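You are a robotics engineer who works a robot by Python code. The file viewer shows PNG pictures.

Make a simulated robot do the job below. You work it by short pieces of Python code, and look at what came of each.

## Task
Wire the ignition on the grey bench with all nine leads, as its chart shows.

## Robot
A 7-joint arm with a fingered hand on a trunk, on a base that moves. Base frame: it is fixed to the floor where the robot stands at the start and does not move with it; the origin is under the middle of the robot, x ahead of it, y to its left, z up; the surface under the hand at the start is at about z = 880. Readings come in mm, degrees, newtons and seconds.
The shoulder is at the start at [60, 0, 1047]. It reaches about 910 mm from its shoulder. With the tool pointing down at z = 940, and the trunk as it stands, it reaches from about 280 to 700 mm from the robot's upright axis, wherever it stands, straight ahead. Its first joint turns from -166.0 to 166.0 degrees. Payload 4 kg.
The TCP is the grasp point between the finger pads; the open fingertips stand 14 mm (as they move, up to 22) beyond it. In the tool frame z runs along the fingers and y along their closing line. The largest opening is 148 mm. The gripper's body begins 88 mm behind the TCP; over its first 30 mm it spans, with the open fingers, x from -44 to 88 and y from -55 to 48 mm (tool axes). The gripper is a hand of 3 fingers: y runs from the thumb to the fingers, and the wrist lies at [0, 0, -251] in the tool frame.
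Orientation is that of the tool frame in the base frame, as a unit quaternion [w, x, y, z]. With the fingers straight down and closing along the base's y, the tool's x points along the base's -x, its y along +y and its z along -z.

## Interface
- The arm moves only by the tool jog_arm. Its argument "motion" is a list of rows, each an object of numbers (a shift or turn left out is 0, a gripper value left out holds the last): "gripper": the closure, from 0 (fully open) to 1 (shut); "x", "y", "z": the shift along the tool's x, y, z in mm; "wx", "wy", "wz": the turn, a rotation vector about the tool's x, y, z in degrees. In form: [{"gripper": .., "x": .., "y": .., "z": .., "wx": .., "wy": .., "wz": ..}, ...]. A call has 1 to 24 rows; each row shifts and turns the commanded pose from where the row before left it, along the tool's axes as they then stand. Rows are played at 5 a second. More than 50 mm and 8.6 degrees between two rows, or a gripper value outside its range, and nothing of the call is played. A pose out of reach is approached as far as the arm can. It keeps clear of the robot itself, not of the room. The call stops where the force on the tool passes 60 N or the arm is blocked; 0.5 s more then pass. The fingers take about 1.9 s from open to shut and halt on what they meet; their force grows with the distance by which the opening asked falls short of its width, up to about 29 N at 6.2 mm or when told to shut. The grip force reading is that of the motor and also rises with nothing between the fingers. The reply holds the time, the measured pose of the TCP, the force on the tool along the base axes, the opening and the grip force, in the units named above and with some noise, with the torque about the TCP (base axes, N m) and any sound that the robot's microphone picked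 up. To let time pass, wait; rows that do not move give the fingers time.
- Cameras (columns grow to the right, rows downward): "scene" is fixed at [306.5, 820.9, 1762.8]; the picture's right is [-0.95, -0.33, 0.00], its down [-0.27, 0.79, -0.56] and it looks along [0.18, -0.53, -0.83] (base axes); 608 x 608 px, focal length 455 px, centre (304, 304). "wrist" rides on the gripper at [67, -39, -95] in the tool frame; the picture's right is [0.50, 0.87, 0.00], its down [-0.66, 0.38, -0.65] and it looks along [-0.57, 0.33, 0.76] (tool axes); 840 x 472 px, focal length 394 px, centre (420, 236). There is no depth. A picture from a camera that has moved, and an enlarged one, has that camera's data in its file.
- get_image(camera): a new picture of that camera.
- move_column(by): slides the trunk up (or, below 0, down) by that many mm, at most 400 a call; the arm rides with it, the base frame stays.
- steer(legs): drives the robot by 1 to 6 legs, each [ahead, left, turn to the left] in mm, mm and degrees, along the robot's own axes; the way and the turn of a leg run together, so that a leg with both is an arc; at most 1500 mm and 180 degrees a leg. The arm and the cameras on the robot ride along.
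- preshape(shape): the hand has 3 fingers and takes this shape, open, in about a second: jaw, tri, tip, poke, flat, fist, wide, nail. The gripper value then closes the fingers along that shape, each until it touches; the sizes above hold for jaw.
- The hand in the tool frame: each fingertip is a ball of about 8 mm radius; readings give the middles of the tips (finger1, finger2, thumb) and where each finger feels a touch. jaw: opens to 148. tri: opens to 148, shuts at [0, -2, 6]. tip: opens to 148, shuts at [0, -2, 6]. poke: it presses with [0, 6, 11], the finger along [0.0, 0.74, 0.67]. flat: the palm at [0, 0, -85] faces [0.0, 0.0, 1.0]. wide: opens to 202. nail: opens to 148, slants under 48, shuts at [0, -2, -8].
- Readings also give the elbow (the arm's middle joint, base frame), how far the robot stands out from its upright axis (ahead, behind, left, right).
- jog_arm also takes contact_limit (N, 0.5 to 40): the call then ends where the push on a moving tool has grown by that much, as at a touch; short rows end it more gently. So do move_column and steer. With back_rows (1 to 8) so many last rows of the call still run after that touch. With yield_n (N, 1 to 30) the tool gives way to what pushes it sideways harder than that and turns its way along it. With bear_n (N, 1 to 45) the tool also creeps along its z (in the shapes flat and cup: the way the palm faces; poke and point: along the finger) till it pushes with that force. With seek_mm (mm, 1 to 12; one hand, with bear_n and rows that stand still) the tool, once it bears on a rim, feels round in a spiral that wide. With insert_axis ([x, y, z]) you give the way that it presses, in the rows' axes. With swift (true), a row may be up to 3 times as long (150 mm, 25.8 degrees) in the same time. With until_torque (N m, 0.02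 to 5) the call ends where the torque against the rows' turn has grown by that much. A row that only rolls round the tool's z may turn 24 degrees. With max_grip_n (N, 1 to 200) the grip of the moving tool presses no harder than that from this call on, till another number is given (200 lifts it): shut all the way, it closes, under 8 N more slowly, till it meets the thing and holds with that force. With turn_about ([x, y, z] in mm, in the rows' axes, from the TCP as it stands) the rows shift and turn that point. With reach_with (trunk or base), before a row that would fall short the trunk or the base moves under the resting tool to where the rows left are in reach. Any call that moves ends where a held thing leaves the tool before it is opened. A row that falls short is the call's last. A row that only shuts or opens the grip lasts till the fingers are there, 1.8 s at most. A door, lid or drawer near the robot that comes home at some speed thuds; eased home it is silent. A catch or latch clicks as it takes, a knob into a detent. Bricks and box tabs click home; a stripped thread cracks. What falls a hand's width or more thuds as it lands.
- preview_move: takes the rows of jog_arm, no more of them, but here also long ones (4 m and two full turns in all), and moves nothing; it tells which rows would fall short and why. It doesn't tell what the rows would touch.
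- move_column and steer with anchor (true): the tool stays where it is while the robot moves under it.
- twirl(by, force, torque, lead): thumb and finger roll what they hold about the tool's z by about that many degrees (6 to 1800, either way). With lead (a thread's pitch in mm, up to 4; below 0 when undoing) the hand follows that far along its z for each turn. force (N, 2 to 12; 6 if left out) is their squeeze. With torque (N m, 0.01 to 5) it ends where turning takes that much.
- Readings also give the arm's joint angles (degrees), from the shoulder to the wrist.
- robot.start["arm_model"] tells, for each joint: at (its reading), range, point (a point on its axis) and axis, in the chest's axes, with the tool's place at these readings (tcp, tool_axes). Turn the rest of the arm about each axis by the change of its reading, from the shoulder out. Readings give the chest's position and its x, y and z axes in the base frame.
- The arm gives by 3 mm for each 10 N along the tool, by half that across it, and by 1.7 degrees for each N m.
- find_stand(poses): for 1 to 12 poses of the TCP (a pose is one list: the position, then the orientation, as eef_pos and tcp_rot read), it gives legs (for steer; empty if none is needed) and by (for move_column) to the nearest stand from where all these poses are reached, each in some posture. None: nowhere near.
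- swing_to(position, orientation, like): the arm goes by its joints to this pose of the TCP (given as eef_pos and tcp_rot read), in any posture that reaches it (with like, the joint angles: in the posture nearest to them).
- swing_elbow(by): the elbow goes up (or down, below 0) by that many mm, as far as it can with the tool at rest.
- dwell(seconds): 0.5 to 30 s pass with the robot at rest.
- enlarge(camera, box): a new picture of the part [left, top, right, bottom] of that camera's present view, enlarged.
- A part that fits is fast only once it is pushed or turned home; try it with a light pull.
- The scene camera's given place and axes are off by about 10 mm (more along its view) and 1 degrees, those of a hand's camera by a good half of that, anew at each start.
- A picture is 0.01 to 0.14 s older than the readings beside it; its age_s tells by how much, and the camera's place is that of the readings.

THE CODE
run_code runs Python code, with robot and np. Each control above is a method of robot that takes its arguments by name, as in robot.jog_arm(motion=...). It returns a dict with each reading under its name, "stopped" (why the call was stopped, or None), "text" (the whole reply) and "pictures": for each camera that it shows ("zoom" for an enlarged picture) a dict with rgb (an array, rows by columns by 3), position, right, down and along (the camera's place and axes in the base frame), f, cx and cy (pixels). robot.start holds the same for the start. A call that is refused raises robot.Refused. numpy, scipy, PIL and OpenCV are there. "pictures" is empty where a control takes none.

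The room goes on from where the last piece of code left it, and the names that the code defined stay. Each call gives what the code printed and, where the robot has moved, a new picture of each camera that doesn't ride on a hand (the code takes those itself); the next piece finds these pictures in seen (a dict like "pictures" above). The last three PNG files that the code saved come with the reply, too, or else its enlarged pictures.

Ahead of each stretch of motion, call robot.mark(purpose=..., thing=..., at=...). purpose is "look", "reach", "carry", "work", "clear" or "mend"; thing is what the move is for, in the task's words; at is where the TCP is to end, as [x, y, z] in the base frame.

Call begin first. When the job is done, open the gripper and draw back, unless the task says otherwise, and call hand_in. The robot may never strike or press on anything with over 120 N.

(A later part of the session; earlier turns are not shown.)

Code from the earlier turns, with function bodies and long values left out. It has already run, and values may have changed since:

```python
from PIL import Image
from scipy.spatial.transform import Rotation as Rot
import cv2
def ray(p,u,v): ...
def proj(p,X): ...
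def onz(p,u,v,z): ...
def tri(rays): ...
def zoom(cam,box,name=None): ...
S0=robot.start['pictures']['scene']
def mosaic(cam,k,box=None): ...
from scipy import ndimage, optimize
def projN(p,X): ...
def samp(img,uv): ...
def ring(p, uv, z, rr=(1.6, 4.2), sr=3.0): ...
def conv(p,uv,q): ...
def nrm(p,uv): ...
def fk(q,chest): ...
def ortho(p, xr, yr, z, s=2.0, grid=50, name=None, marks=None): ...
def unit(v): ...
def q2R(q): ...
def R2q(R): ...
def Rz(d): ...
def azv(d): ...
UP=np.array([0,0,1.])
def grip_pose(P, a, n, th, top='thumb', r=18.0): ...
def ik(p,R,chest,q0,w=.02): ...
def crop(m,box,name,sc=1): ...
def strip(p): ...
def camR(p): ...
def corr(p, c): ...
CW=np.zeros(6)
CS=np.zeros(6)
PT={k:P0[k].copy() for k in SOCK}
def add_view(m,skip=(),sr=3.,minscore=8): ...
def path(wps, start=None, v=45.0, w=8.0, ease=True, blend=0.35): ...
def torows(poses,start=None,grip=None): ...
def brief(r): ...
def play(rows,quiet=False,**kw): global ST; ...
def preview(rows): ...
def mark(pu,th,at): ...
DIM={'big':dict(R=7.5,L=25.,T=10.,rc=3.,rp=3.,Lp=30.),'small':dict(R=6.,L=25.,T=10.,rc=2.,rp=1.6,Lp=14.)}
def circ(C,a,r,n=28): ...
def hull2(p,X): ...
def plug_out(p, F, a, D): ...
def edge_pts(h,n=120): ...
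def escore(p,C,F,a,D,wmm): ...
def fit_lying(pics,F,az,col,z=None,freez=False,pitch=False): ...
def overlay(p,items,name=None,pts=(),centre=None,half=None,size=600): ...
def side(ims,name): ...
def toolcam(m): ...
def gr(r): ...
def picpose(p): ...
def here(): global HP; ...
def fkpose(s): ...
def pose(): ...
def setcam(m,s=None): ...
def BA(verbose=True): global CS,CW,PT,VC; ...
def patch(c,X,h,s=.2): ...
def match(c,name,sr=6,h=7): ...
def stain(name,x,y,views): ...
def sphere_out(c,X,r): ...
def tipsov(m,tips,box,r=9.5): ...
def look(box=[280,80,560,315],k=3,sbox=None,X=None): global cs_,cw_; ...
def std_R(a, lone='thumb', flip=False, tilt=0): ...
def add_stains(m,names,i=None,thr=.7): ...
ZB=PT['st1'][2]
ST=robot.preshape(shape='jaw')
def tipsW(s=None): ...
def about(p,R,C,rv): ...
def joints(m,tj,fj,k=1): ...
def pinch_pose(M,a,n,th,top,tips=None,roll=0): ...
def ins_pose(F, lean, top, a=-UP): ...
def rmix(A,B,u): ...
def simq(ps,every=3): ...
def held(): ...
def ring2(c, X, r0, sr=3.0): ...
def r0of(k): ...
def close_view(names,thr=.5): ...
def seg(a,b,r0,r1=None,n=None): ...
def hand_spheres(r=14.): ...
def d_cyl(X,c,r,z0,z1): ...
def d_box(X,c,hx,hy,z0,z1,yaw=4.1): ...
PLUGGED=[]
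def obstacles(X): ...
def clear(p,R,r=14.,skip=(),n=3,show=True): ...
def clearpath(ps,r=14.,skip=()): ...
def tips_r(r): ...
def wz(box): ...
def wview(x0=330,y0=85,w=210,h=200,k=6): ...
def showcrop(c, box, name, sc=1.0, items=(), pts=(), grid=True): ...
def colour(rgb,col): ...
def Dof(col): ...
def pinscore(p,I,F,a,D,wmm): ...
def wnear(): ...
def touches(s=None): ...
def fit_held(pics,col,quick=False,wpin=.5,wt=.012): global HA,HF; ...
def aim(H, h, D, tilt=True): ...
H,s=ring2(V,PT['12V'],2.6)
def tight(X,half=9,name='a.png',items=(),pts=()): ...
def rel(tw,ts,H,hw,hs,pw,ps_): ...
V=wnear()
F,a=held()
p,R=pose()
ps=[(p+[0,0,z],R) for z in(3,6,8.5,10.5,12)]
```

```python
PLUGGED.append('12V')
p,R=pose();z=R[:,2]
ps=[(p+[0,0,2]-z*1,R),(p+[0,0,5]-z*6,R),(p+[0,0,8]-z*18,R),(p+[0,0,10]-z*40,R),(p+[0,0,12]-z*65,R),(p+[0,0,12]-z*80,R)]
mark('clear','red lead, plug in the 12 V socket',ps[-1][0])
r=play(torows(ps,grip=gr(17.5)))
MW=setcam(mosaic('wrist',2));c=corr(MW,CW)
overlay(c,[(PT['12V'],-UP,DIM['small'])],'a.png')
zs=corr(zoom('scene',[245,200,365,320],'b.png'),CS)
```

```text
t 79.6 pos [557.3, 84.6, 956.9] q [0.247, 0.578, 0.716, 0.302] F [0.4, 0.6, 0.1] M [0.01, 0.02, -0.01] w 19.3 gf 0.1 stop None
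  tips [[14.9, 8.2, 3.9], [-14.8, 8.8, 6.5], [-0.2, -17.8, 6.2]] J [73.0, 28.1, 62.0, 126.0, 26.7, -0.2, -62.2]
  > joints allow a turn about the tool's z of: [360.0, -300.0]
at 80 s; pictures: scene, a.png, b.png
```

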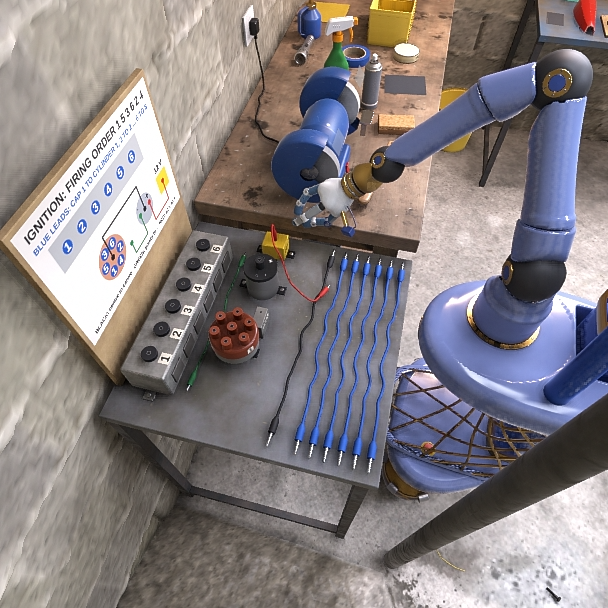

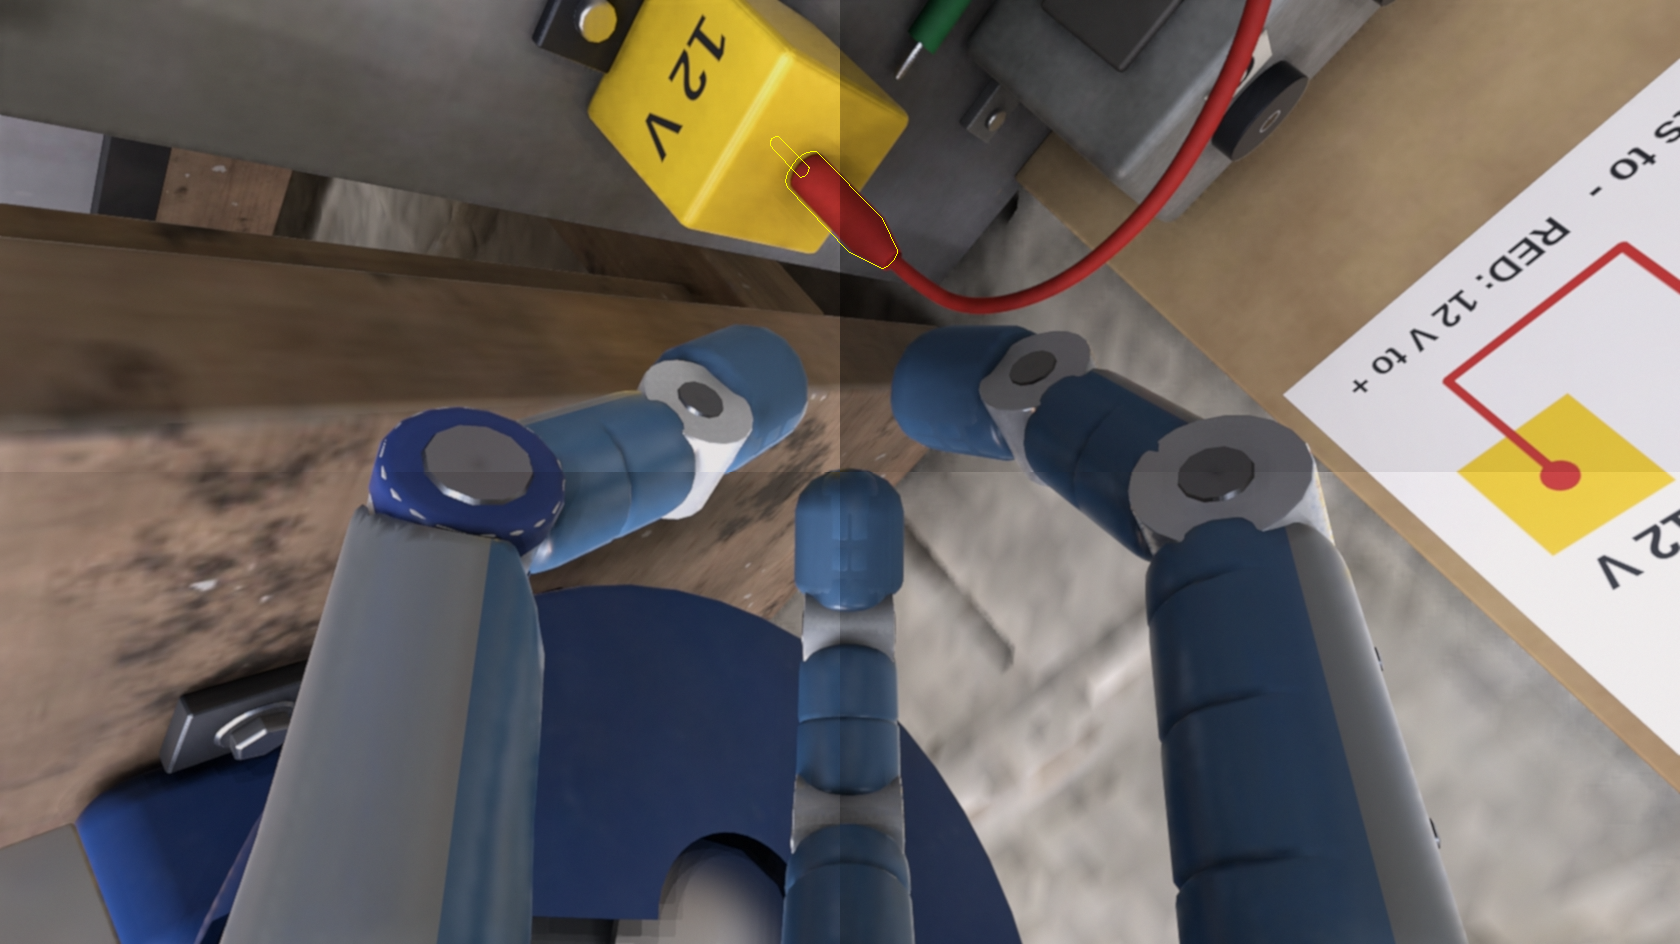

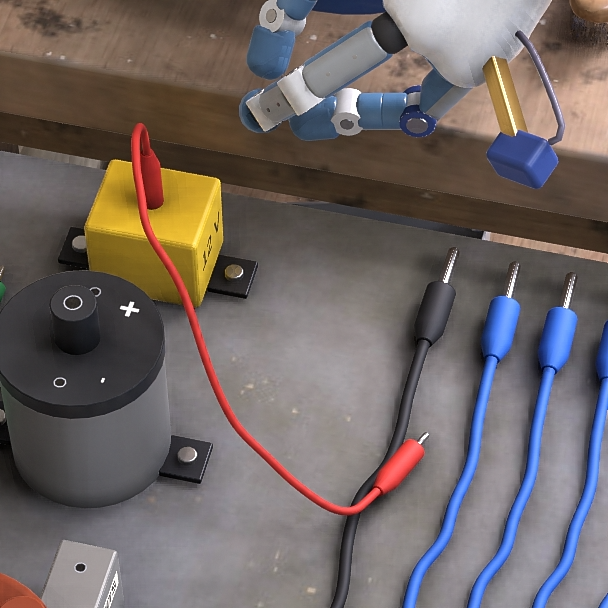

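```python
def szoom(X,h=35):
    u=proj(corr(S0,CS),X);return corr(zoom('scene',[float(u[0]-h),float(u[1]-h),float(u[0]+h),float(u[1]+h)]),CS)
zs=szoom([470,200,825]);F0=onz(corr(zoom('scene',[245,200,365,320]),CS),416,446,ZB+6);print(F0)
RB=fit_lying([zs],F0,245,'red',z=ZB+6.5)
ortho(zs,(420,530),(140,280),ZB+4,6,20,'a.png',marks=[RB[0],RB[0]-20*RB[1]])
P=RB[0]-19*RB[1];P[2]=ZB+9.5
g=pinch_pose(P,RB[1],UP,45,'thumb',tips_r(15.5));clear(*g)
p,R=pose()
wps=[(np.array([500,150,960.]),rmix(R,g[1],.55)),(g[0]+[0,0,60],g[1]),(g[0]+[0,0,20],g[1])]
ps=path(wps,v=35);rows=torows(ps,grip=gr(15.8));print(len(rows));simq(ps,2);clearpath(ps,17);preview(rows)
```

```text
[461.  175.4 825. ]
red face [461.  176.8 825.5] az 252.2 pitch -0.0 score 0.61
[(44.5, 'coil', 'f2-mid'), (54.1, 'tcap4', 'wrist'), (54.8, 'ptsbox', 'f2-palm')]
16
[553.6  89.4 956.9] [ 68.  24.  56. 125.  26.   4. -61.] 0.0 elbow [ 135.1   40.9 1346.6] wrist [ 386.7   54.4 1141. ] cam [446.8 133.5 997.9]
[537.9 107.1 957.8] [ 43.  15.  34. 120.   7.  19. -43.] 0.0 elbow [ 148.2  106.9 1363.7] wrist [ 411.2   87.4 1173.6] cam [ 434.8  146.2 1011.3]
[522.3 124.9 958.7] [ 29.  15.  26. 115. -11.  33. -29.] 0.0 elbow [ 159.9  128.5 1363.6] wrist [ 438.1  129.9 1195.1] cam [ 425.4  161.6 1024.3]
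[507.  142.3 957.6] [ 20.  18.  25. 109. -23.  48. -24.] 0.0 elbow [ 181.2  140.2 1356.8] wrist [ 464.6  179.6 1202.1] cam [ 418.7  179.5 1034.1]
[493.7 158.3 946.9] [ 12.  24.  25. 104. -31.  61. -22.] 0.0 elbow [ 214.4  153.3 1341.5] wrist [ 489.1  233.  1186.5] cam [ 415.6  198.8 1032.3]
[482.3 173.  927.5] [  4.  31.  24.  99. -38.  73. -22.] 0.0 elbow [ 253.7  173.6 1316.4] wrist [ 508.6  287.5 1149.3] cam [ 415.2  219.4 1019. ]
[471.1 187.6 906.9] [ -4.  40.  22.  94. -43.  83. -24.] 0.0 elbow [ 289.4  202.1 1283.3] wrist [ 519.2  341.1 1099.5] cam [ 415.   241.9 1001.4]
[466.4 193.7 868.6] [ -7.  47.  21.  93. -45.  85. -23.] 0.0 elbow [ 313.9  219.1 1252.4] wrist [ 520.5  362.7 1046.1] cam [414.7 251.8 963.3]
[466.4 193.7 858.2] [ -7.  48.  21.  93. -46.  84. -23.] 0.0 elbow [ 317.9  220.3 1246.8] wrist [ 520.5  362.7 1035.7] cam [414.7 251.8 953. ]
clearance [47, 59, 75, 85, 86, 88, 90, 86, 78, 70, 59, 48, 42, 44, 44, 44]
[(42.1, 'coil', 'f2-mid'), (70.2, 'coiltower', 'f2-mid'), (103.7, 'ptsbox', 'f2-mid')]
preview: every row is in reach
fingertips at the last pose, as now bent (base frame): [[451.0, 199.0, 850.0], [480.0, 190.0, 849.0], [460.0, 177.0, 867.0]]
at 80 s; pictures: scene, a.png
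```

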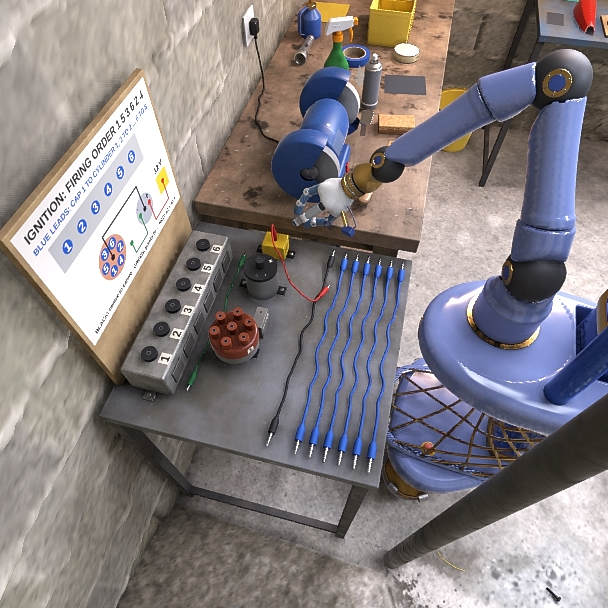

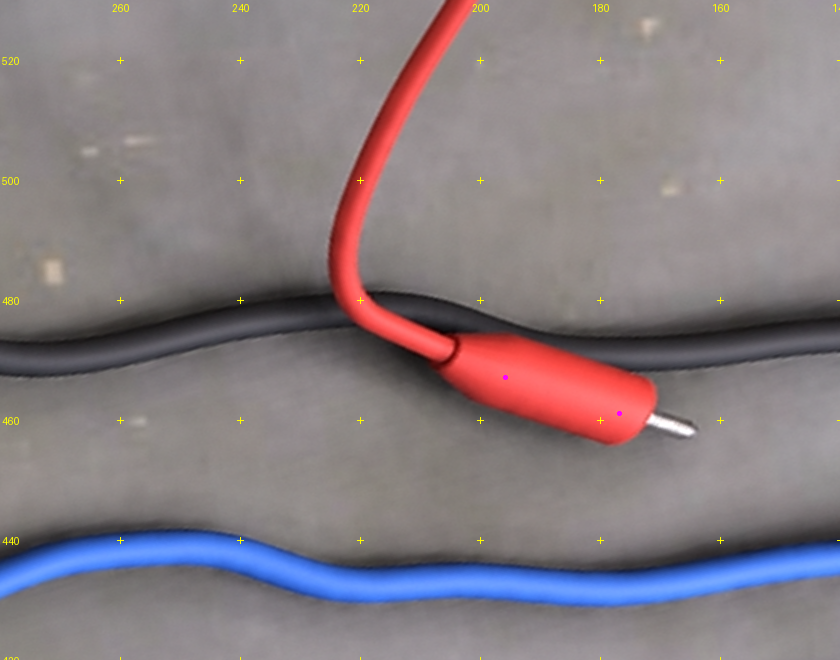

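```python
lat=np.cross(UP,RB[1])   # towards finger 2 (left of the pin's direction)
print(lat)
M=P+lat*(10.5-20.8);M[2]=ZB+2+14.3
g=pinch_pose(M,RB[1],UP,45,'thumb',tips_r(24))
wps=[(np.array([500,150,960.]),rmix(R,g[1],.55)),(g[0]+[0,0,50],g[1]),(g[0]+[0,0,10],g[1])]
ps=path(wps,v=35);rows=torows(ps,grip=gr(24.3))
mark('reach','red lead, plug for the coil\'s + socket',g[0])
r=play(rows)
print(tipsW().round(1).tolist())
look(X=RB[0]);V=wnear()
RB=fit_lying([V],RB[0],252,'red',freez=True,pitch=True)
side([overlay(V,[(*RB,DIM['small'])],centre=RB[0]-15*RB[1],half=40),ortho(V,(430,510),(160,240),ZB+4,7.5,20)],'a.png')
```

```text
[ 1.  -0.3  0. ]
t 83.3 pos [452.8, 194.1, 858.9] q [-0.058, 0.142, 0.914, -0.377] F [0.5, -0.6, 0.0] M [-0.01, 0.02, 0.01] w 32.8 gf 0.0 stop None
  tips [[21.2, 12.2, 4.1], [-21.0, 11.8, 6.6], [0.4, -24.1, 6.4]] J [-11.0, 45.5, 16.0, 95.9, -42.8, 80.6, -23.5]
  > joints allow a turn about the tool's z of: [280.0, -160.0]
[[435.6, 205.0, 847.4], [475.2, 190.2, 845.9], [447.1, 172.6, 871.4]]
red face [461.1 177.2 826.6] az 254.4 pitch -7.6 score 0.87
at 83 s; pictures: scene, a.png
```

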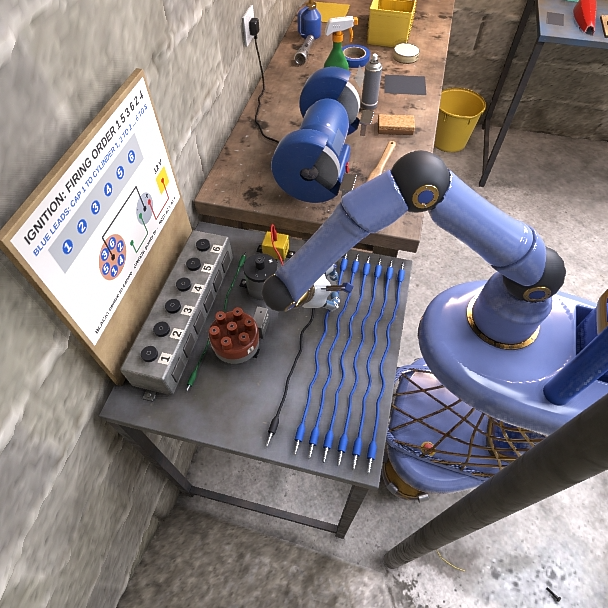

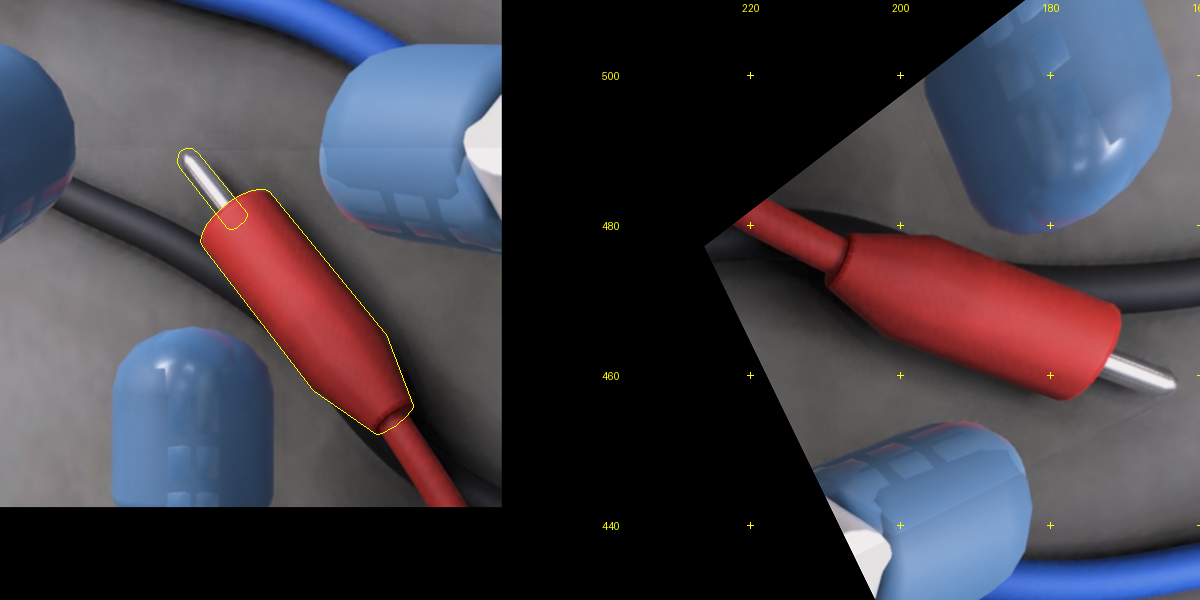

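```python
def perp(a): return unit(UP-a*(a@UP))
a=RB[1];P=RB[0]-21*a;n=perp(a)
w=[pinch_pose(P+[0,0,z],a,n,40,'thumb',tips_r(15.8),roll=10) for z in(12,8,6,4.8,4,3.2,2.4,1.6,.8,0,-.8)]
ps=path([w[0]],v=5,w=4)+w[1:]
mark('reach','red lead, plug for the coil\'s + socket',w[6][0])
r=play(torows(ps,grip=gr(16)),contact_limit=3)
T=tipsW();print(T.round(1).tolist(),'axis',P)
V=wnear();RB=fit_lying([V],RB[0],254,'red',z=826.6,freez=True,pitch=True)
overlay(V,[(*RB,DIM['small'])],'a.png',centre=RB[0]-15*RB[1],half=40);0
```

```text
t 87.0 pos [463.4, 195.4, 839.4] q [0.025, 0.167, 0.915, -0.367] F [0.0, -0.5, 1.9] M [-0.02, 0.02, 0.0] w 16.4 gf 0.1 stop stopped in row 15: the force on the tool changed by as much as was asked; the commanded pose now lies on the row's line, as far along as the tool got
  tips [[13.3, 7.2, 5.4], [-14.8, 8.0, 6.4], [0.3, -16.0, 5.7]] J [-13.8, 44.6, 13.9, 100.8, -47.9, 72.1, -12.8]
  > touch: [[15.6, 12.3, 10.3], -, -]
  > joints allow a turn about the tool's z of: [270.0, -170.0]
  > stopped in row 15: the force on the tool changed by as much as was asked; the commanded pose now lies on the row's line, as far along as the tool got
[[454.2, 201.8, 828.5], [480.9, 193.6, 832.0], [458.9, 182.2, 845.9]] axis [466.7 197.3 829.4]
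red face [460.3 180.6 825.7] az 251.4 pitch -2.2 score 0.67
at 87 s; pictures: scene, a.png
```

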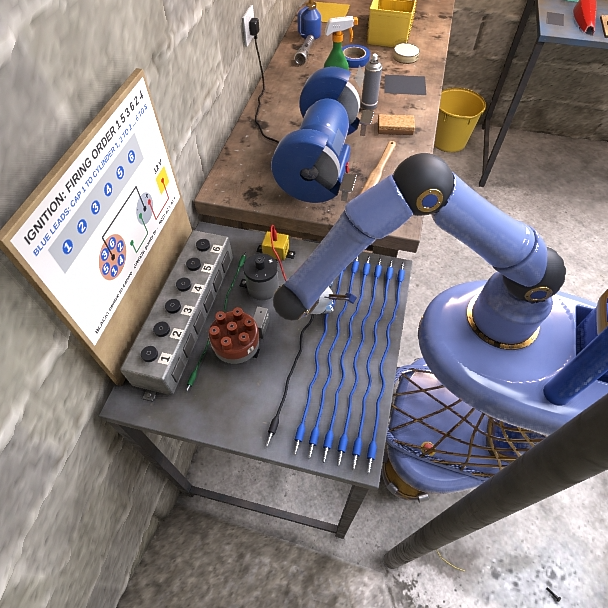

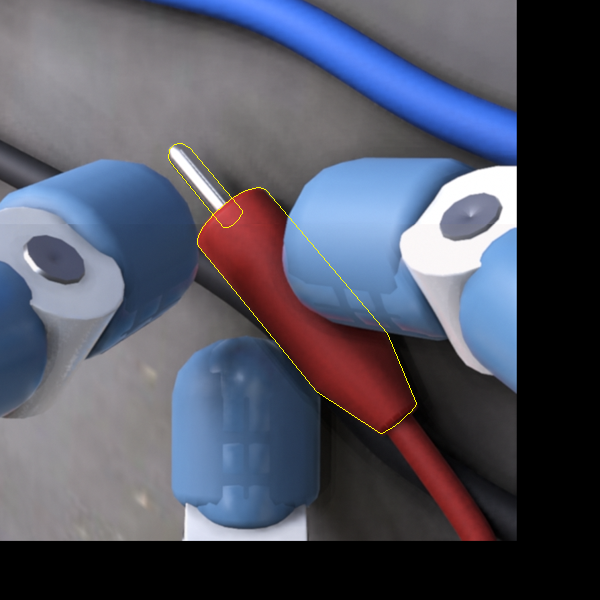

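```python
z=wz([350,170,490,270]);im=np.clip((z['rgb']/160.),0,1)**.7*255;Image.fromarray(im.astype(np.uint8)).save('a.png')
ortho(V,(440,500),(160,230),823.8,10,10,'b.png',marks=list(T[:2]));0
```

```text
at 87 s; pictures: a.png, b.png
```

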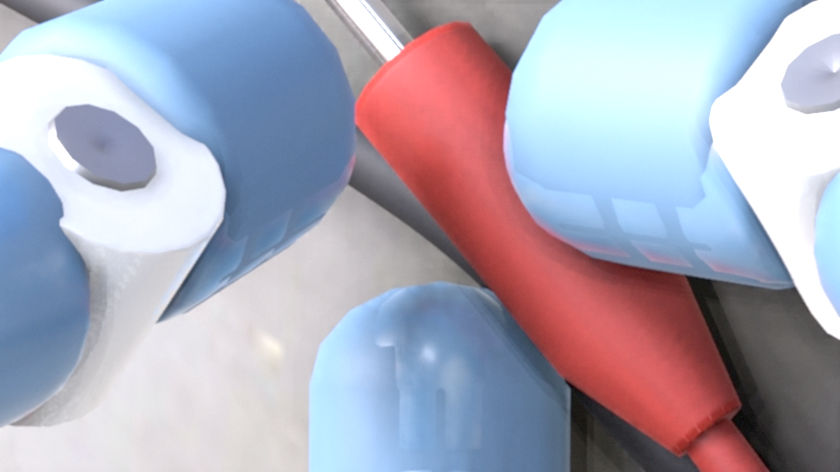

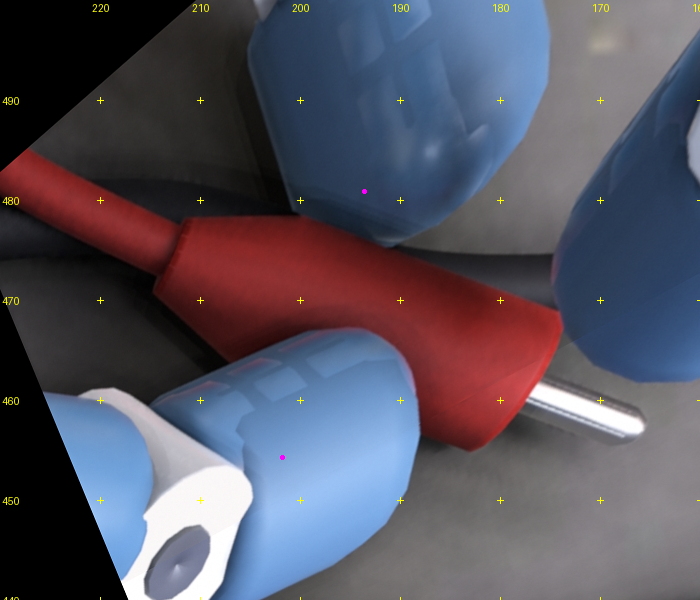

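```python
p,R=pose();HF=R.T@(RB[0]+[0,0,1]-p);HA=R.T@RB[1]
r=play([dict(gripper=1.),dict(),dict()],max_grip_n=10)
p,R=pose()
mark('carry','red lead, plug for the coil\'s + socket',p+[0,0,25])
r=play(torows([(p+[0,0,z],R) for z in(2,8,17,25)]))
V=wnear();fit_held([V],'red',wt=.001);F,a=held()
side([overlay(V,[(F,a,DIM['small'])],centre=F-15*a,half=40)],'a.png')
```

```text
t 88.4 pos [464.8, 196.9, 839.5] q [0.027, 0.168, 0.915, -0.366] F [1.0, 0.9, 4.4] M [-0.01, 0.0, 0.01] w 0.0 gf 5.2 stop None
  tips [[14.4, 4.7, 5.7], [-7.7, 5.1, 9.8], [0.2, -4.5, 7.1]] J [-13.8, 44.6, 13.8, 100.7, -47.9, 72.2, -12.8]
  > mean force: [0.58, 0.94, 2.64]
  > touch: [[9.3, 6.5, 9.0], -, -]
  > joints allow a turn about the tool's z of: [270.0, -170.0]
t 89.9 pos [464.4, 195.5, 865.5] q [0.025, 0.168, 0.915, -0.367] F [0.0, -0.5, -0.6] M [0.03, -0.01, 0.0] w 0.0 gf 7.2 stop None
  tips [[11.9, 5.0, 5.6], [-7.7, 5.1, 9.8], [-0.2, -3.3, 5.9]] J [-13.4, 41.4, 14.3, 101.1, -46.7, 74.1, -14.9]
  > touch: [[8.5, 6.0, 10.5], -, -]
  > joints allow a turn about the tool's z of: [270.0, -170.0]
held: change [1.0, 3.3, 3.3, 5.0, 0.1] score [1.1, 0.91, 1.08, 1.1, 1.09] theta 46.9 grip behind face 18.7 off [0.7, 4.3, 4.4] contacts [6.5] | tip [450.8 164.9 847.9] tilt xy [-23.0, -52.4]
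at 90 s; pictures: scene, a.png
```

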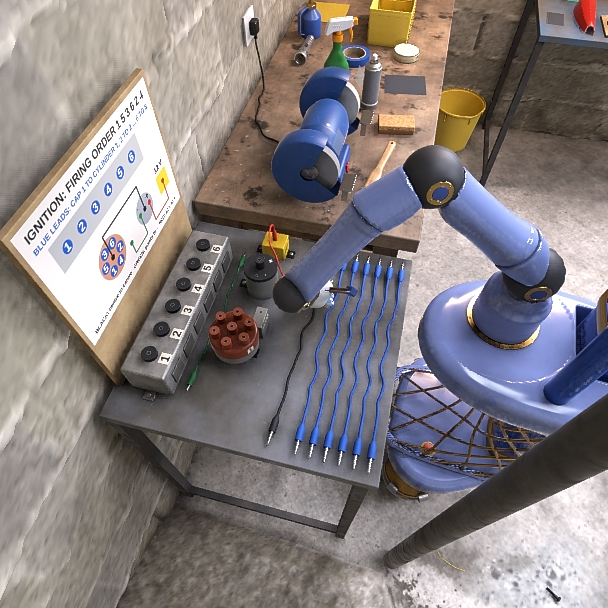

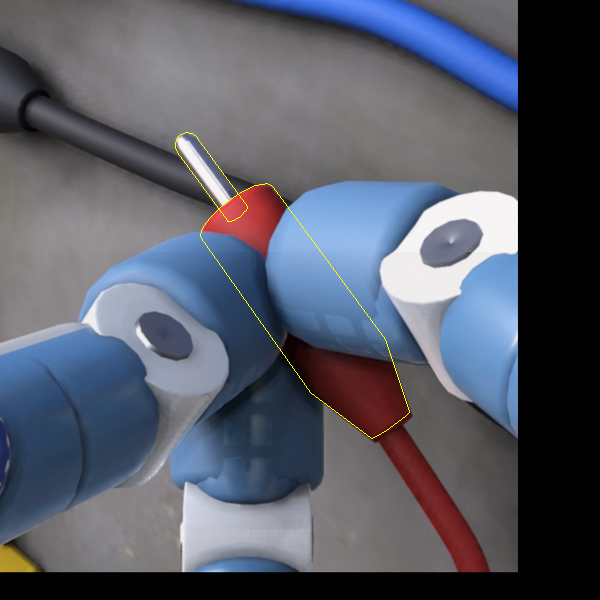

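```python
for lean in(125,139,150,165,185,200,215,232,245):
    g=ins_pose(PT['plus']-[0,0,3],lean,'thumb');print(lean,end=' ');clear(*g,r=10,skip=('coil',),n=2);g=ins_pose(PT['plus']+[0,0,3],lean,'thumb');print('    open',end=' ');clear(*g,r=16.5,skip=('coil',),n=2)
```

```text
125 [(-5.3, 'coiltower', 'f1-tip'), (18.7, 'tcap2', 'cam')]
    open [(-0.5, 'coiltower', 'f1-tip'), (23.8, 'tcap2', 'cam')]
139 [(-7.2, 'coiltower', 'f1-tip'), (36.8, 'tcap4', 'cam')]
    open [(-2.6, 'coiltower', 'f1-tip'), (40.3, 'tcap4', 'cam')]
150 [(-6.9, 'coiltower', 'f1-tip'), (57.3, 'tcap4', 'cam')]
    open [(-2.6, 'coiltower', 'f1-tip'), (60.0, 'tcap4', 'cam')]
165 [(-4.7, 'coiltower', 'f1-tip'), (66.6, 'plug 12V', 'f2-tip')]
    open [(-2.6, 'coiltower', 'f1-tip'), (66.1, 'plug 12V', 'f2-tip')]
185 [(-1.0, 'coiltower', 'f1-tip'), (61.3, 'plug 12V', 'f2-tip')]
    open [(-1.3, 'coiltower', 'f1-tip'), (61.5, 'plug 12V', 'f2-tip')]
200 [(4.8, 'coiltower', 'f1-tip'), (57.9, '12Vbox', 'thumb-mid')]
    open [(2.9, 'coiltower', 'f1-tip'), (58.8, '12Vbox', 'thumb-tip')]
215 [(10.2, 'coiltower', 'f1-tip'), (47.0, 'grinder', 'wrist')]
    open [(7.9, 'coiltower', 'f1-tip'), (47.0, 'grinder', 'wrist')]
232 [(2.5, 'grinder', 'wrist'), (14.8, 'coiltower', 'f1-tip')]
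    open [(2.5, 'grinder', 'wrist'), (12.0, 'coiltower', 'f1-tip')]
245 [(-22.8, 'grinder', 'wrist'), (17.3, 'coiltower', 'f1-tip')]
    open [(-22.8, 'grinder', 'wrist'), (14.8, 'coiltower', 'f1-tip')]
at 90 s; pictures: none, as the robot has not moved
```

```python
p,R=pose()
hov=ins_pose(PT['plus']+[0,0,14+12],210,'thumb')
wps=[(np.array([485,190,935.]),rmix(R,hov[1],.3)),(np.array([560,175,975.]),rmix(R,hov[1],.9)),hov]
ps=path(wps,v=28,w=8);rows=torows(ps);print(len(rows));simq(ps,3);c_=clearpath(ps,10);t=preview(rows)
if 'every row' in t:
    mark('carry','red lead, plug for the coil\'s + socket',hov[0])
    r=play(rows)
    V=wnear();fit_held([V],'red',wt=.001);F,a=held();H,s=ring2(V,PT['plus'],2.6);print(H,s,PT['plus'])
    zs=szoom(F,25)
    side([overlay(q,[(F,a,DIM['small'])],pts=[H],centre=F,half=32) for q in(V,zs)],'a.png')
    zoom('scene',[225,190,345,310],'b.png')
```

```text
14
[467.4 195.1 874.9] [-11.  38.  15. 103. -46.  72. -15.] 0.0 elbow [ 279.1  228.8 1288.8] wrist [ 481.9  355.  1067.8] cam [396.5 248.8 959.2]
[486.5 189.8 930.7] [  0.  22.  18. 109. -35.  56. -22.] 0.0 elbow [ 209.7  182.6 1344.6] wrist [ 462.6  279.1 1164.1] cam [ 400.3  221.8 1011.8]
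[517.3 183.5 952.2] [ 15.  15.  21. 114. -17.  36. -35.] 0.0 elbow [ 170.6  153.6 1362.2] wrist [ 444.3  197.5 1192. ] cam [ 416.1  197.6 1020.1]
[549.5 177.1 969.4] [ 43.  17.  41. 118.  14.  21. -64.] 0.0 elbow [ 155.   105.9 1361.3] wrist [ 424.7  123.2 1180.4] cam [ 436.2  179.9 1016.1]
[601.4 179.5 954.7] [ 56.  34.  56. 116.  20.   8. -74.] 0.0 elbow [ 187.6   20.2 1315.5] wrist [ 445.1   90.4 1129.8] cam [482.5 179.5 984.8]
[608.6 180.2 951.1] [ 56.  36.  56. 115.  20.   7. -75.] 0.0 elbow [ 193.5   11.7 1307.3] wrist [ 449.8   88.5 1122.5] cam [489.4 180.2 979.8]
clearance [48, 47, 58, 66, 67, 67, 64, 62, 62, 62, 58, 40, 26, 21]
[(20.8, 'coiltower', 'f1-tip'), (28.3, 'coil', 'thumb-tip'), (62.3, 'grinder', 'wrist')]
preview: every row is in reach
fingertips at the last pose, as now bent (base frame): [[607.0, 195.0, 950.0], [621.0, 180.0, 950.0], [610.0, 181.0, 945.0]]
t 93.1 pos [609.8, 179.9, 951.1] q [0.226, 0.389, 0.832, 0.326] F [-1.0, -0.1, -1.1] M [0.0, -0.01, 0.04] w 0.0 gf 6.7 stop None
  tips [[12.1, 4.5, 5.7], [-7.2, 5.1, 8.7], [-0.2, -3.3, 5.9]] J [54.5, 35.1, 54.1, 114.5, 27.3, 8.0, -81.1]
  > touch: [[8.3, 5.4, 11.1], -, -]
  > joints allow a turn about the tool's z of: [290.0, -180.0]
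held: change [0.2, 0.5, 0.0, -4.2, -6.2] score [1.07, 1.08, 1.02, 0.76, 0.76] theta 52.1 grip behind face 18.8 off [0.6, 5.1, 5.2] contacts [6.4] | tip [619.8 188.  916.7] tilt xy [-1.6, -7.4]
[621.6 192.5 904.6] 0.9281302094459534 [619.3 191.4 904.6]
at 93 s; pictures: scene, a.png, b.png
```

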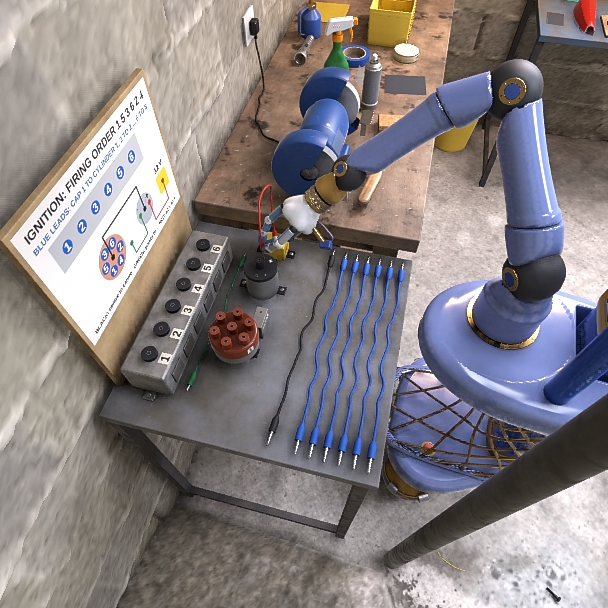

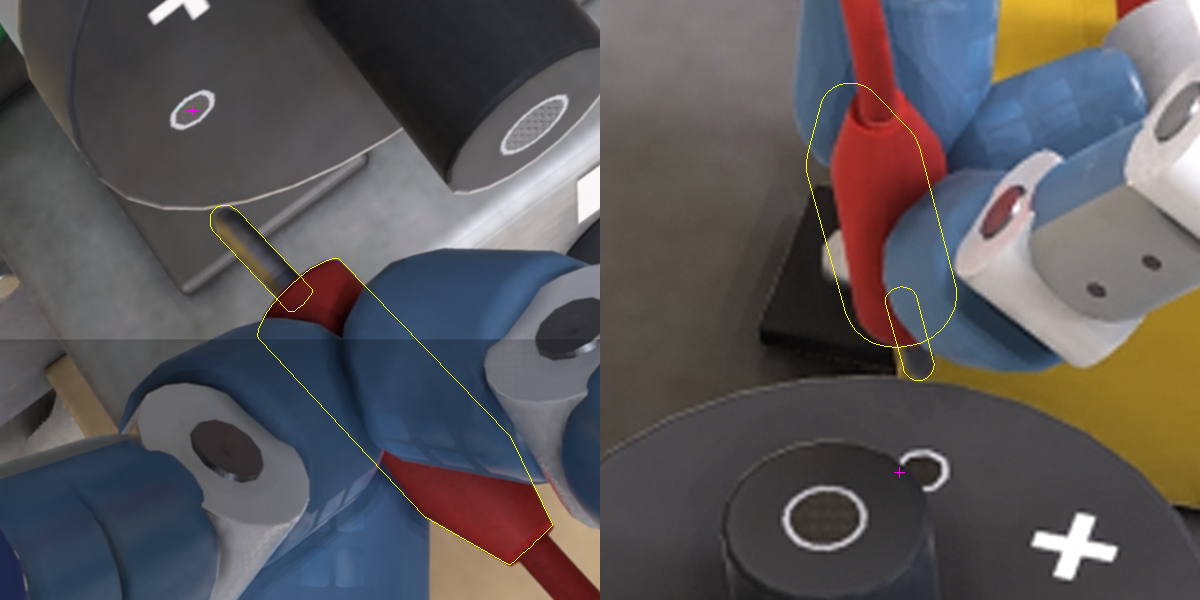

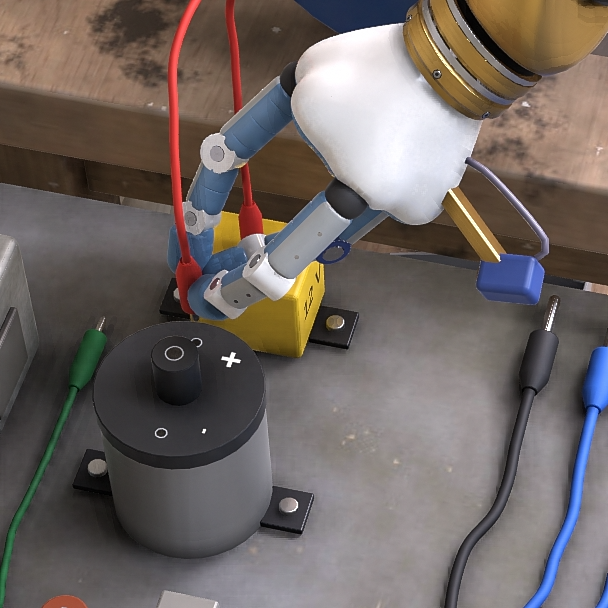

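```python
DZ=np.array([0,0,-1.2])   # true hand place less the joint model's
DEL=DZ.copy()
def held():
    p,R=pose();return p+DEL+R@HF,R@HA
def shifted(c,d): q=dict(c);q['position']=c['position']+d;return q
def fit2(V,zs,col,k=None,quick=False,wpin=.5,ws=1.,keep=False):
    # plug in the hand from the wrist picture, and the scene picture if given; k: a socket seen in the wrist picture
    global HF,HA,DEL
    D=Dof(col);p,R=pose();pics=[V]+([zs] if zs is not None else [])
    Cs=[colour(q['rgb'],col) for q in pics];Is=[cv2.GaussianBlur(q['rgb'],(0,0),1.).astype(np.float32) for q in pics]
    d0=DEL.copy() if keep else DZ.copy();rd=unit(p-V['position'])
    if k:
        X,s=ring2(V,PT[k]-d0,r0of(k),4.);print(k,'ring',round(s,2),X+d0-PT[k])
        if s>.55:
            rd=unit(X-V['position']);e=PT[k]-X-d0;d0=d0+e-rd*(e@rd)
    T=np.array(ST['fingertips']);M=(T[0]+T[1])/2;ex=unit(T[0]-T[1])
    e1=unit(ex-HA*(ex@HA));e2=np.cross(HA,e1);C0=HF+HA*((M-HF)@HA);L0=(HF-C0)@HA
    def get(x):
        a=unit(HA+np.radians(x[3])*e1+np.radians(x[4])*e2);C=C0+x[0]*e1+x[1]*e2;return C+a*(L0+x[2]),a,C
    def parts(x,w):
        F,a,C=get(x);Fw,aw=p+R@F,R@a;out=[]
        for i,(q,Cc,I) in enumerate(zip(pics,Cs,Is)):
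            G=Fw+(d0+rd*x[5] if i else 0);ww=max(w,.8) if i else w
            out.append((ws if i else 1)*(escore(q,Cc,G,aw,D,ww)*2+wpin*pinscore(q,I,G,aw,D,min(ww,D['rp']*.6))))
        return out,.004*((C-M)@ex)**2+.015*x[5]**2
    def cost(x,w): o,pr=parts(x,w);return pr-sum(o)
    res=[]
    for t in((0.,) if quick else(-12.,-6,0,6,12)):
        x=np.array([0,0,0,0,t,0])
        for w in((1.,.5,.5) if quick else(2.5,1.,.5)):
            s=optimize.minimize(cost,x,args=(w,),method='Nelder-Mead',options=dict(initial_simplex=np.r_[[x],x+np.diag([.5,.7,.7,2,3,.6])*w],xatol=.05,fatol=2e-4,maxfev=450));x=s.x
        res.append((s.fun,x))
    f,x=min(res,key=lambda t:t[0]);HF,HA,C=get(x);DEL=d0+rd*x[5];F,a=held();tip=F+a*D['Lp']
    print('fit: change',x.round(1).tolist(),'scores',np.round(parts(x,.5)[0],2).tolist(),[round(float(-t[0]),2) for t in res],'theta',round(np.degrees(np.arccos(HA[2])),1),'grip',round(L0+x[2],1),'off',(C-M).round(1).tolist(),'DEL',DEL,'| tip',tip if not k else tip-PT[k],'tilt',np.degrees(a[:2]).round(1).tolist())
def show2(V,zs,col,k=None,half=None,name='a.png'):
    F,a=held();D=Dof(col);half=half or(32 if D['Lp']<20 else 42)
    side([overlay(q,[(F,a,D)],pts=[PT[k]] if k else [],centre=F+a*(D['Lp']-14)/2,half=half) for q in([shifted(V,DEL)]+([zs] if zs is not None else []))],name)
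def aim(k,h,D,tilt=1.):
    p,R=pose();a=R@HA;ax=np.cross(a,-UP);Q=Rot.from_rotvec(ax/np.linalg.norm(ax)*np.arcsin(np.linalg.norm(ax))*tilt).as_matrix();R2=Q@R
    return PT[k]+UP*h-DEL-R2@(HF+HA*D['Lp']),R2
fit2(V,zs,'red','plus');show2(V,zs,'red','plus')
```

```text
plus ring 0.93 [0.1 0.9 0. ]
fit: change [0.7, -0.9, -0.2, -2.7, 3.2, -0.7] scores [1.0, 0.7200000286102295] [2.39, 2.39, 2.38, 2.39, 2.39] theta 48.5 grip 17.9 off [1.2, 3.9, 4.9] DEL [-0.5 -0.9 -1. ] | tip [ 1.1 -4.2 11.5] tilt [2.5, -7.0]
at 93 s; pictures: a.png
```

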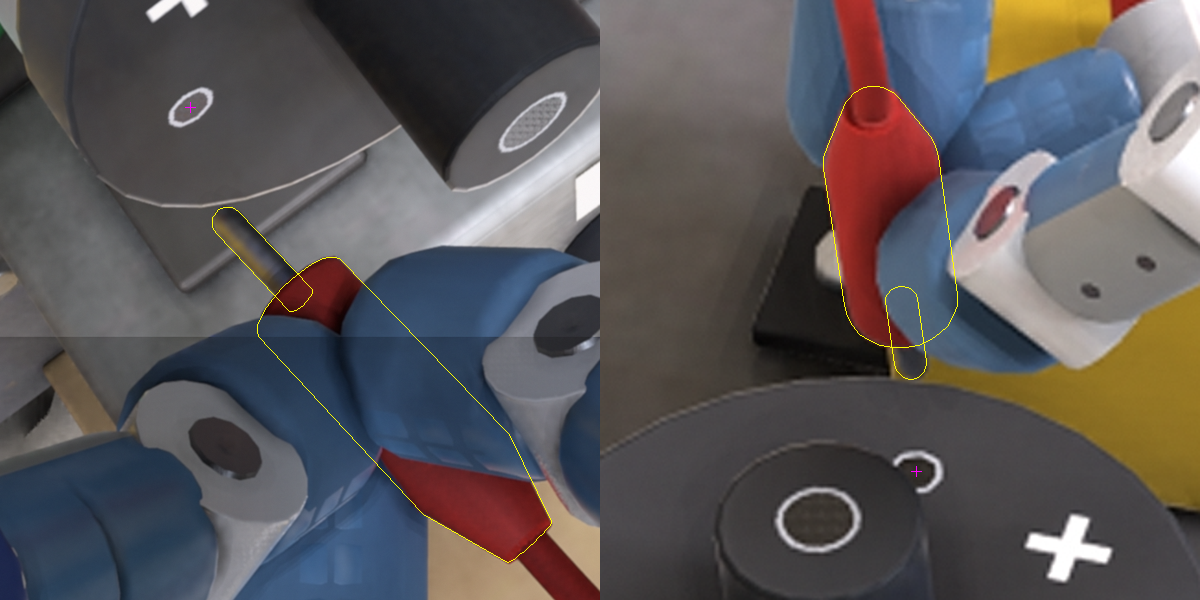

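```python
D=DIM['small'];k='plus'
g=aim(k,3,D)
mark('carry','red lead, plug for the coil\'s + socket',g[0])
r=play(torows(path([g],v=5,w=3.5)),quiet=True)
V=wnear();zs=szoom(held()[0],25);fit2(V,zs,'red',k,quick=True,keep=True);show2(V,zs,'red',k)
def enter(k,D,depth=6,limit=3.5):
    g=aim(k,1.5,D,tilt=0.)
    ps=[(g[0]-[0,0,z],g[1]) for z in[0,1.2,2.4,3.8]+list(np.arange(5.5,depth+1.6,2.))]
    r=play(torows(ps),contact_limit=limit);F,a=held();t=F+a*D['Lp']-PT[k];print('tip from hole',t);return t
mark('work','red lead, into the coil\'s + socket',g[0]-[0,0,17])
t=enter(k,D)
tw,ts=tight(PT[k]+[0,0,5],14,'b.png')
```

```text
plus ring 0.92 [-0.6  0.1  0. ]
fit: change [-0.2, 0.6, 0.2, -0.5, -0.0, -0.1] scores [0.9700000286102295, 1.340000033378601] [2.36] theta 48.5 grip 18.4 off [1.2, 4.6, 5.2] DEL [-0.5 -1.1 -0.7] | tip [-0.2  0.8  2.7] tilt [0.8, -0.6]
t 95.8 pos [607.6, 181.6, 934.4] q [0.188, 0.409, 0.813, 0.369] F [-0.6, 0.0, 1.0] M [0.04, -0.04, -0.03] w 0.0 gf 6.8 stop None
  tips [[12.1, 4.5, 5.7], [-7.0, 6.0, 9.2], [0.0, -2.3, 6.1]] J [57.9, 42.0, 56.8, 113.3, 27.5, 9.7, -82.1]
  > touch: [[8.6, 5.9, 11.6], -, -]
  > joints allow a turn about the tool's z of: [290.0, -180.0]
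tip from hole [-0.3 -0.7 -4.5]
at 96 s; pictures: scene, a.png, b.png
```

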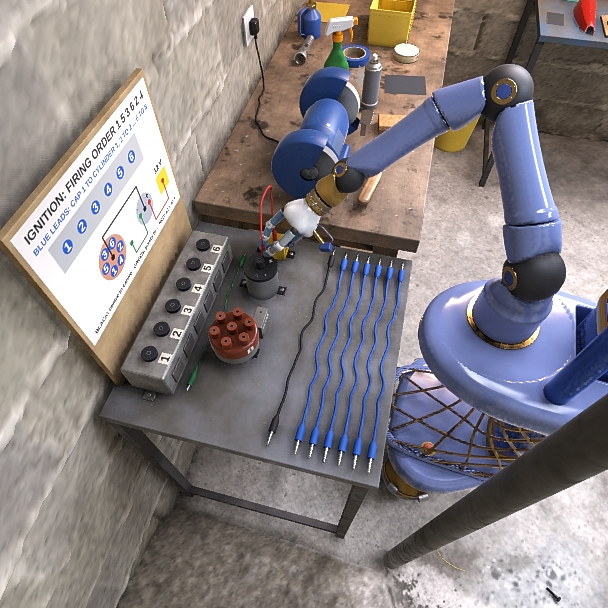

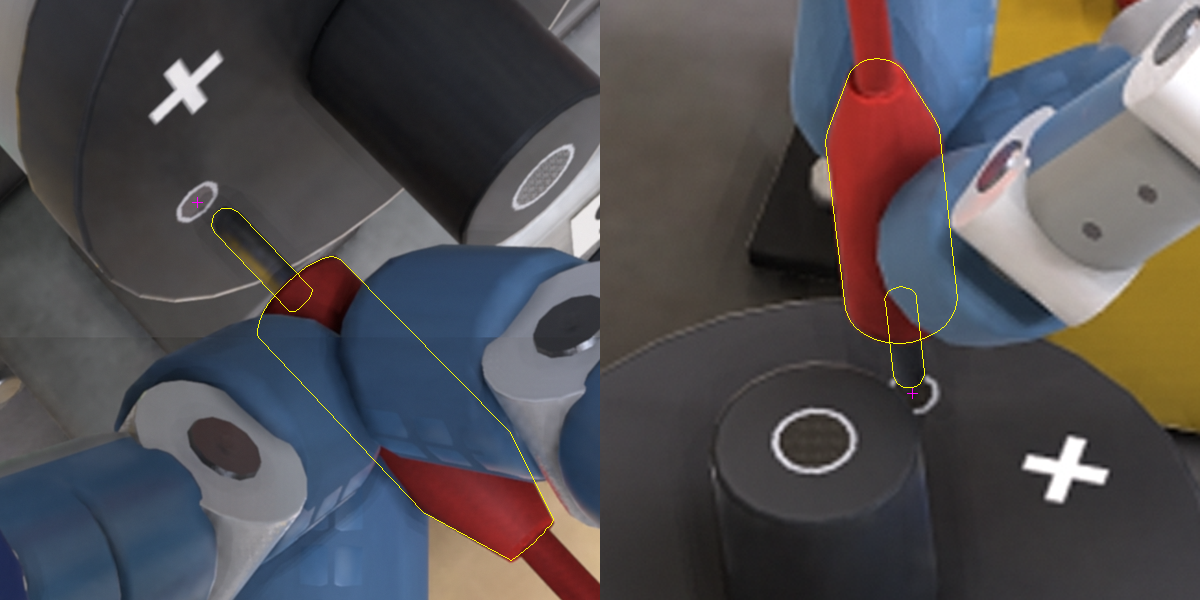

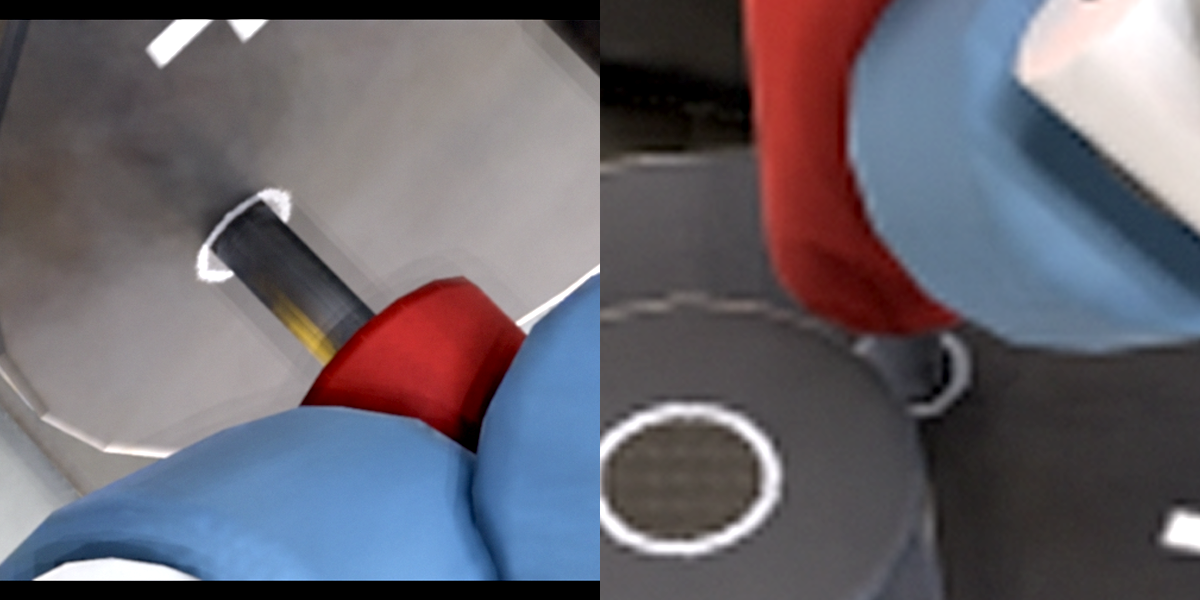

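```python
def heard(r): return ' '.join(l for l in r['text'].split('\n') if l.startswith('heard'))
def press(first,grip=14,fmax=24,step=3.,nmax=6,v=2.5):
    p,R=pose();z0=p[2];n=int(np.ceil(first/v))
    r=play(torows([(p-[0,0,first*(i+1)/n],R) for i in range(n)]),quiet=True,contact_limit=20,max_grip_n=grip)
    for i in range(nmax+1):
        print('  down',round(z0-pose()[0][2],1),'F',r['force'],'gf',r['finger_force'],heard(r),r['stopped'] or '')
        if 'snap' in heard(r): return True
        if r['force'][2]>fmax or i==nmax or r['stopped']: return False
        p,R=pose();r=play(torows([(p-[0,0,step/2],R),(p-[0,0,step],R)]),quiet=True,contact_limit=12)
def pull(target=4.):
    # lift till the hand pulls with about that force
    p,R=pose();f=ST['force'][2];d=(f+target)*.58;n=max(int(np.ceil(d/3.)),2)
    r=play(torows([(p+[0,0,d*(i+1)/n],R) for i in range(n)])+[dict(),dict()],quiet=True)
    print('  pull: up',round(pose()[0][2]-p[2],1),'F',r['force'],r.get('mean force'),heard(r),r['stopped'] or '');return r
ok=press(15)
if ok:
    mark('work','red lead, light pull at the + socket',pose()[0]+[0,0,4]);pull()
brief(ST)
tw,ts=tight(PT[k]+[0,0,8],20,'b.png',items=[(PT[k],-UP,D)])
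```

```text
down 11.4 F [1.0, 0.1, 9.6] gf 13.8 heard: snap 
  pull: up 2.4 F [0.7, 0.7, -4.5] [0.5, 0.78, -4.02]  
t 98.7 pos [609.5, 179.9, 926.0] q [0.186, 0.409, 0.814, 0.368] F [0.7, 0.7, -4.5] M [-0.01, 0.05, -0.02] w 0.0 gf 14.0 stop None
  tips [[11.6, 1.8, 5.7], [-6.6, 4.6, 9.0], [-0.6, -0.8, 4.1]] J [57.4, 43.2, 56.3, 113.3, 26.9, 8.9, -82.2]
  > mean force: [0.5, 0.78, -4.02]
  > touch: [[8.3, 4.9, 14.3], -, -]
  > joints allow a turn about the tool's z of: [290.0, -180.0]
at 99 s; pictures: scene, b.png
```

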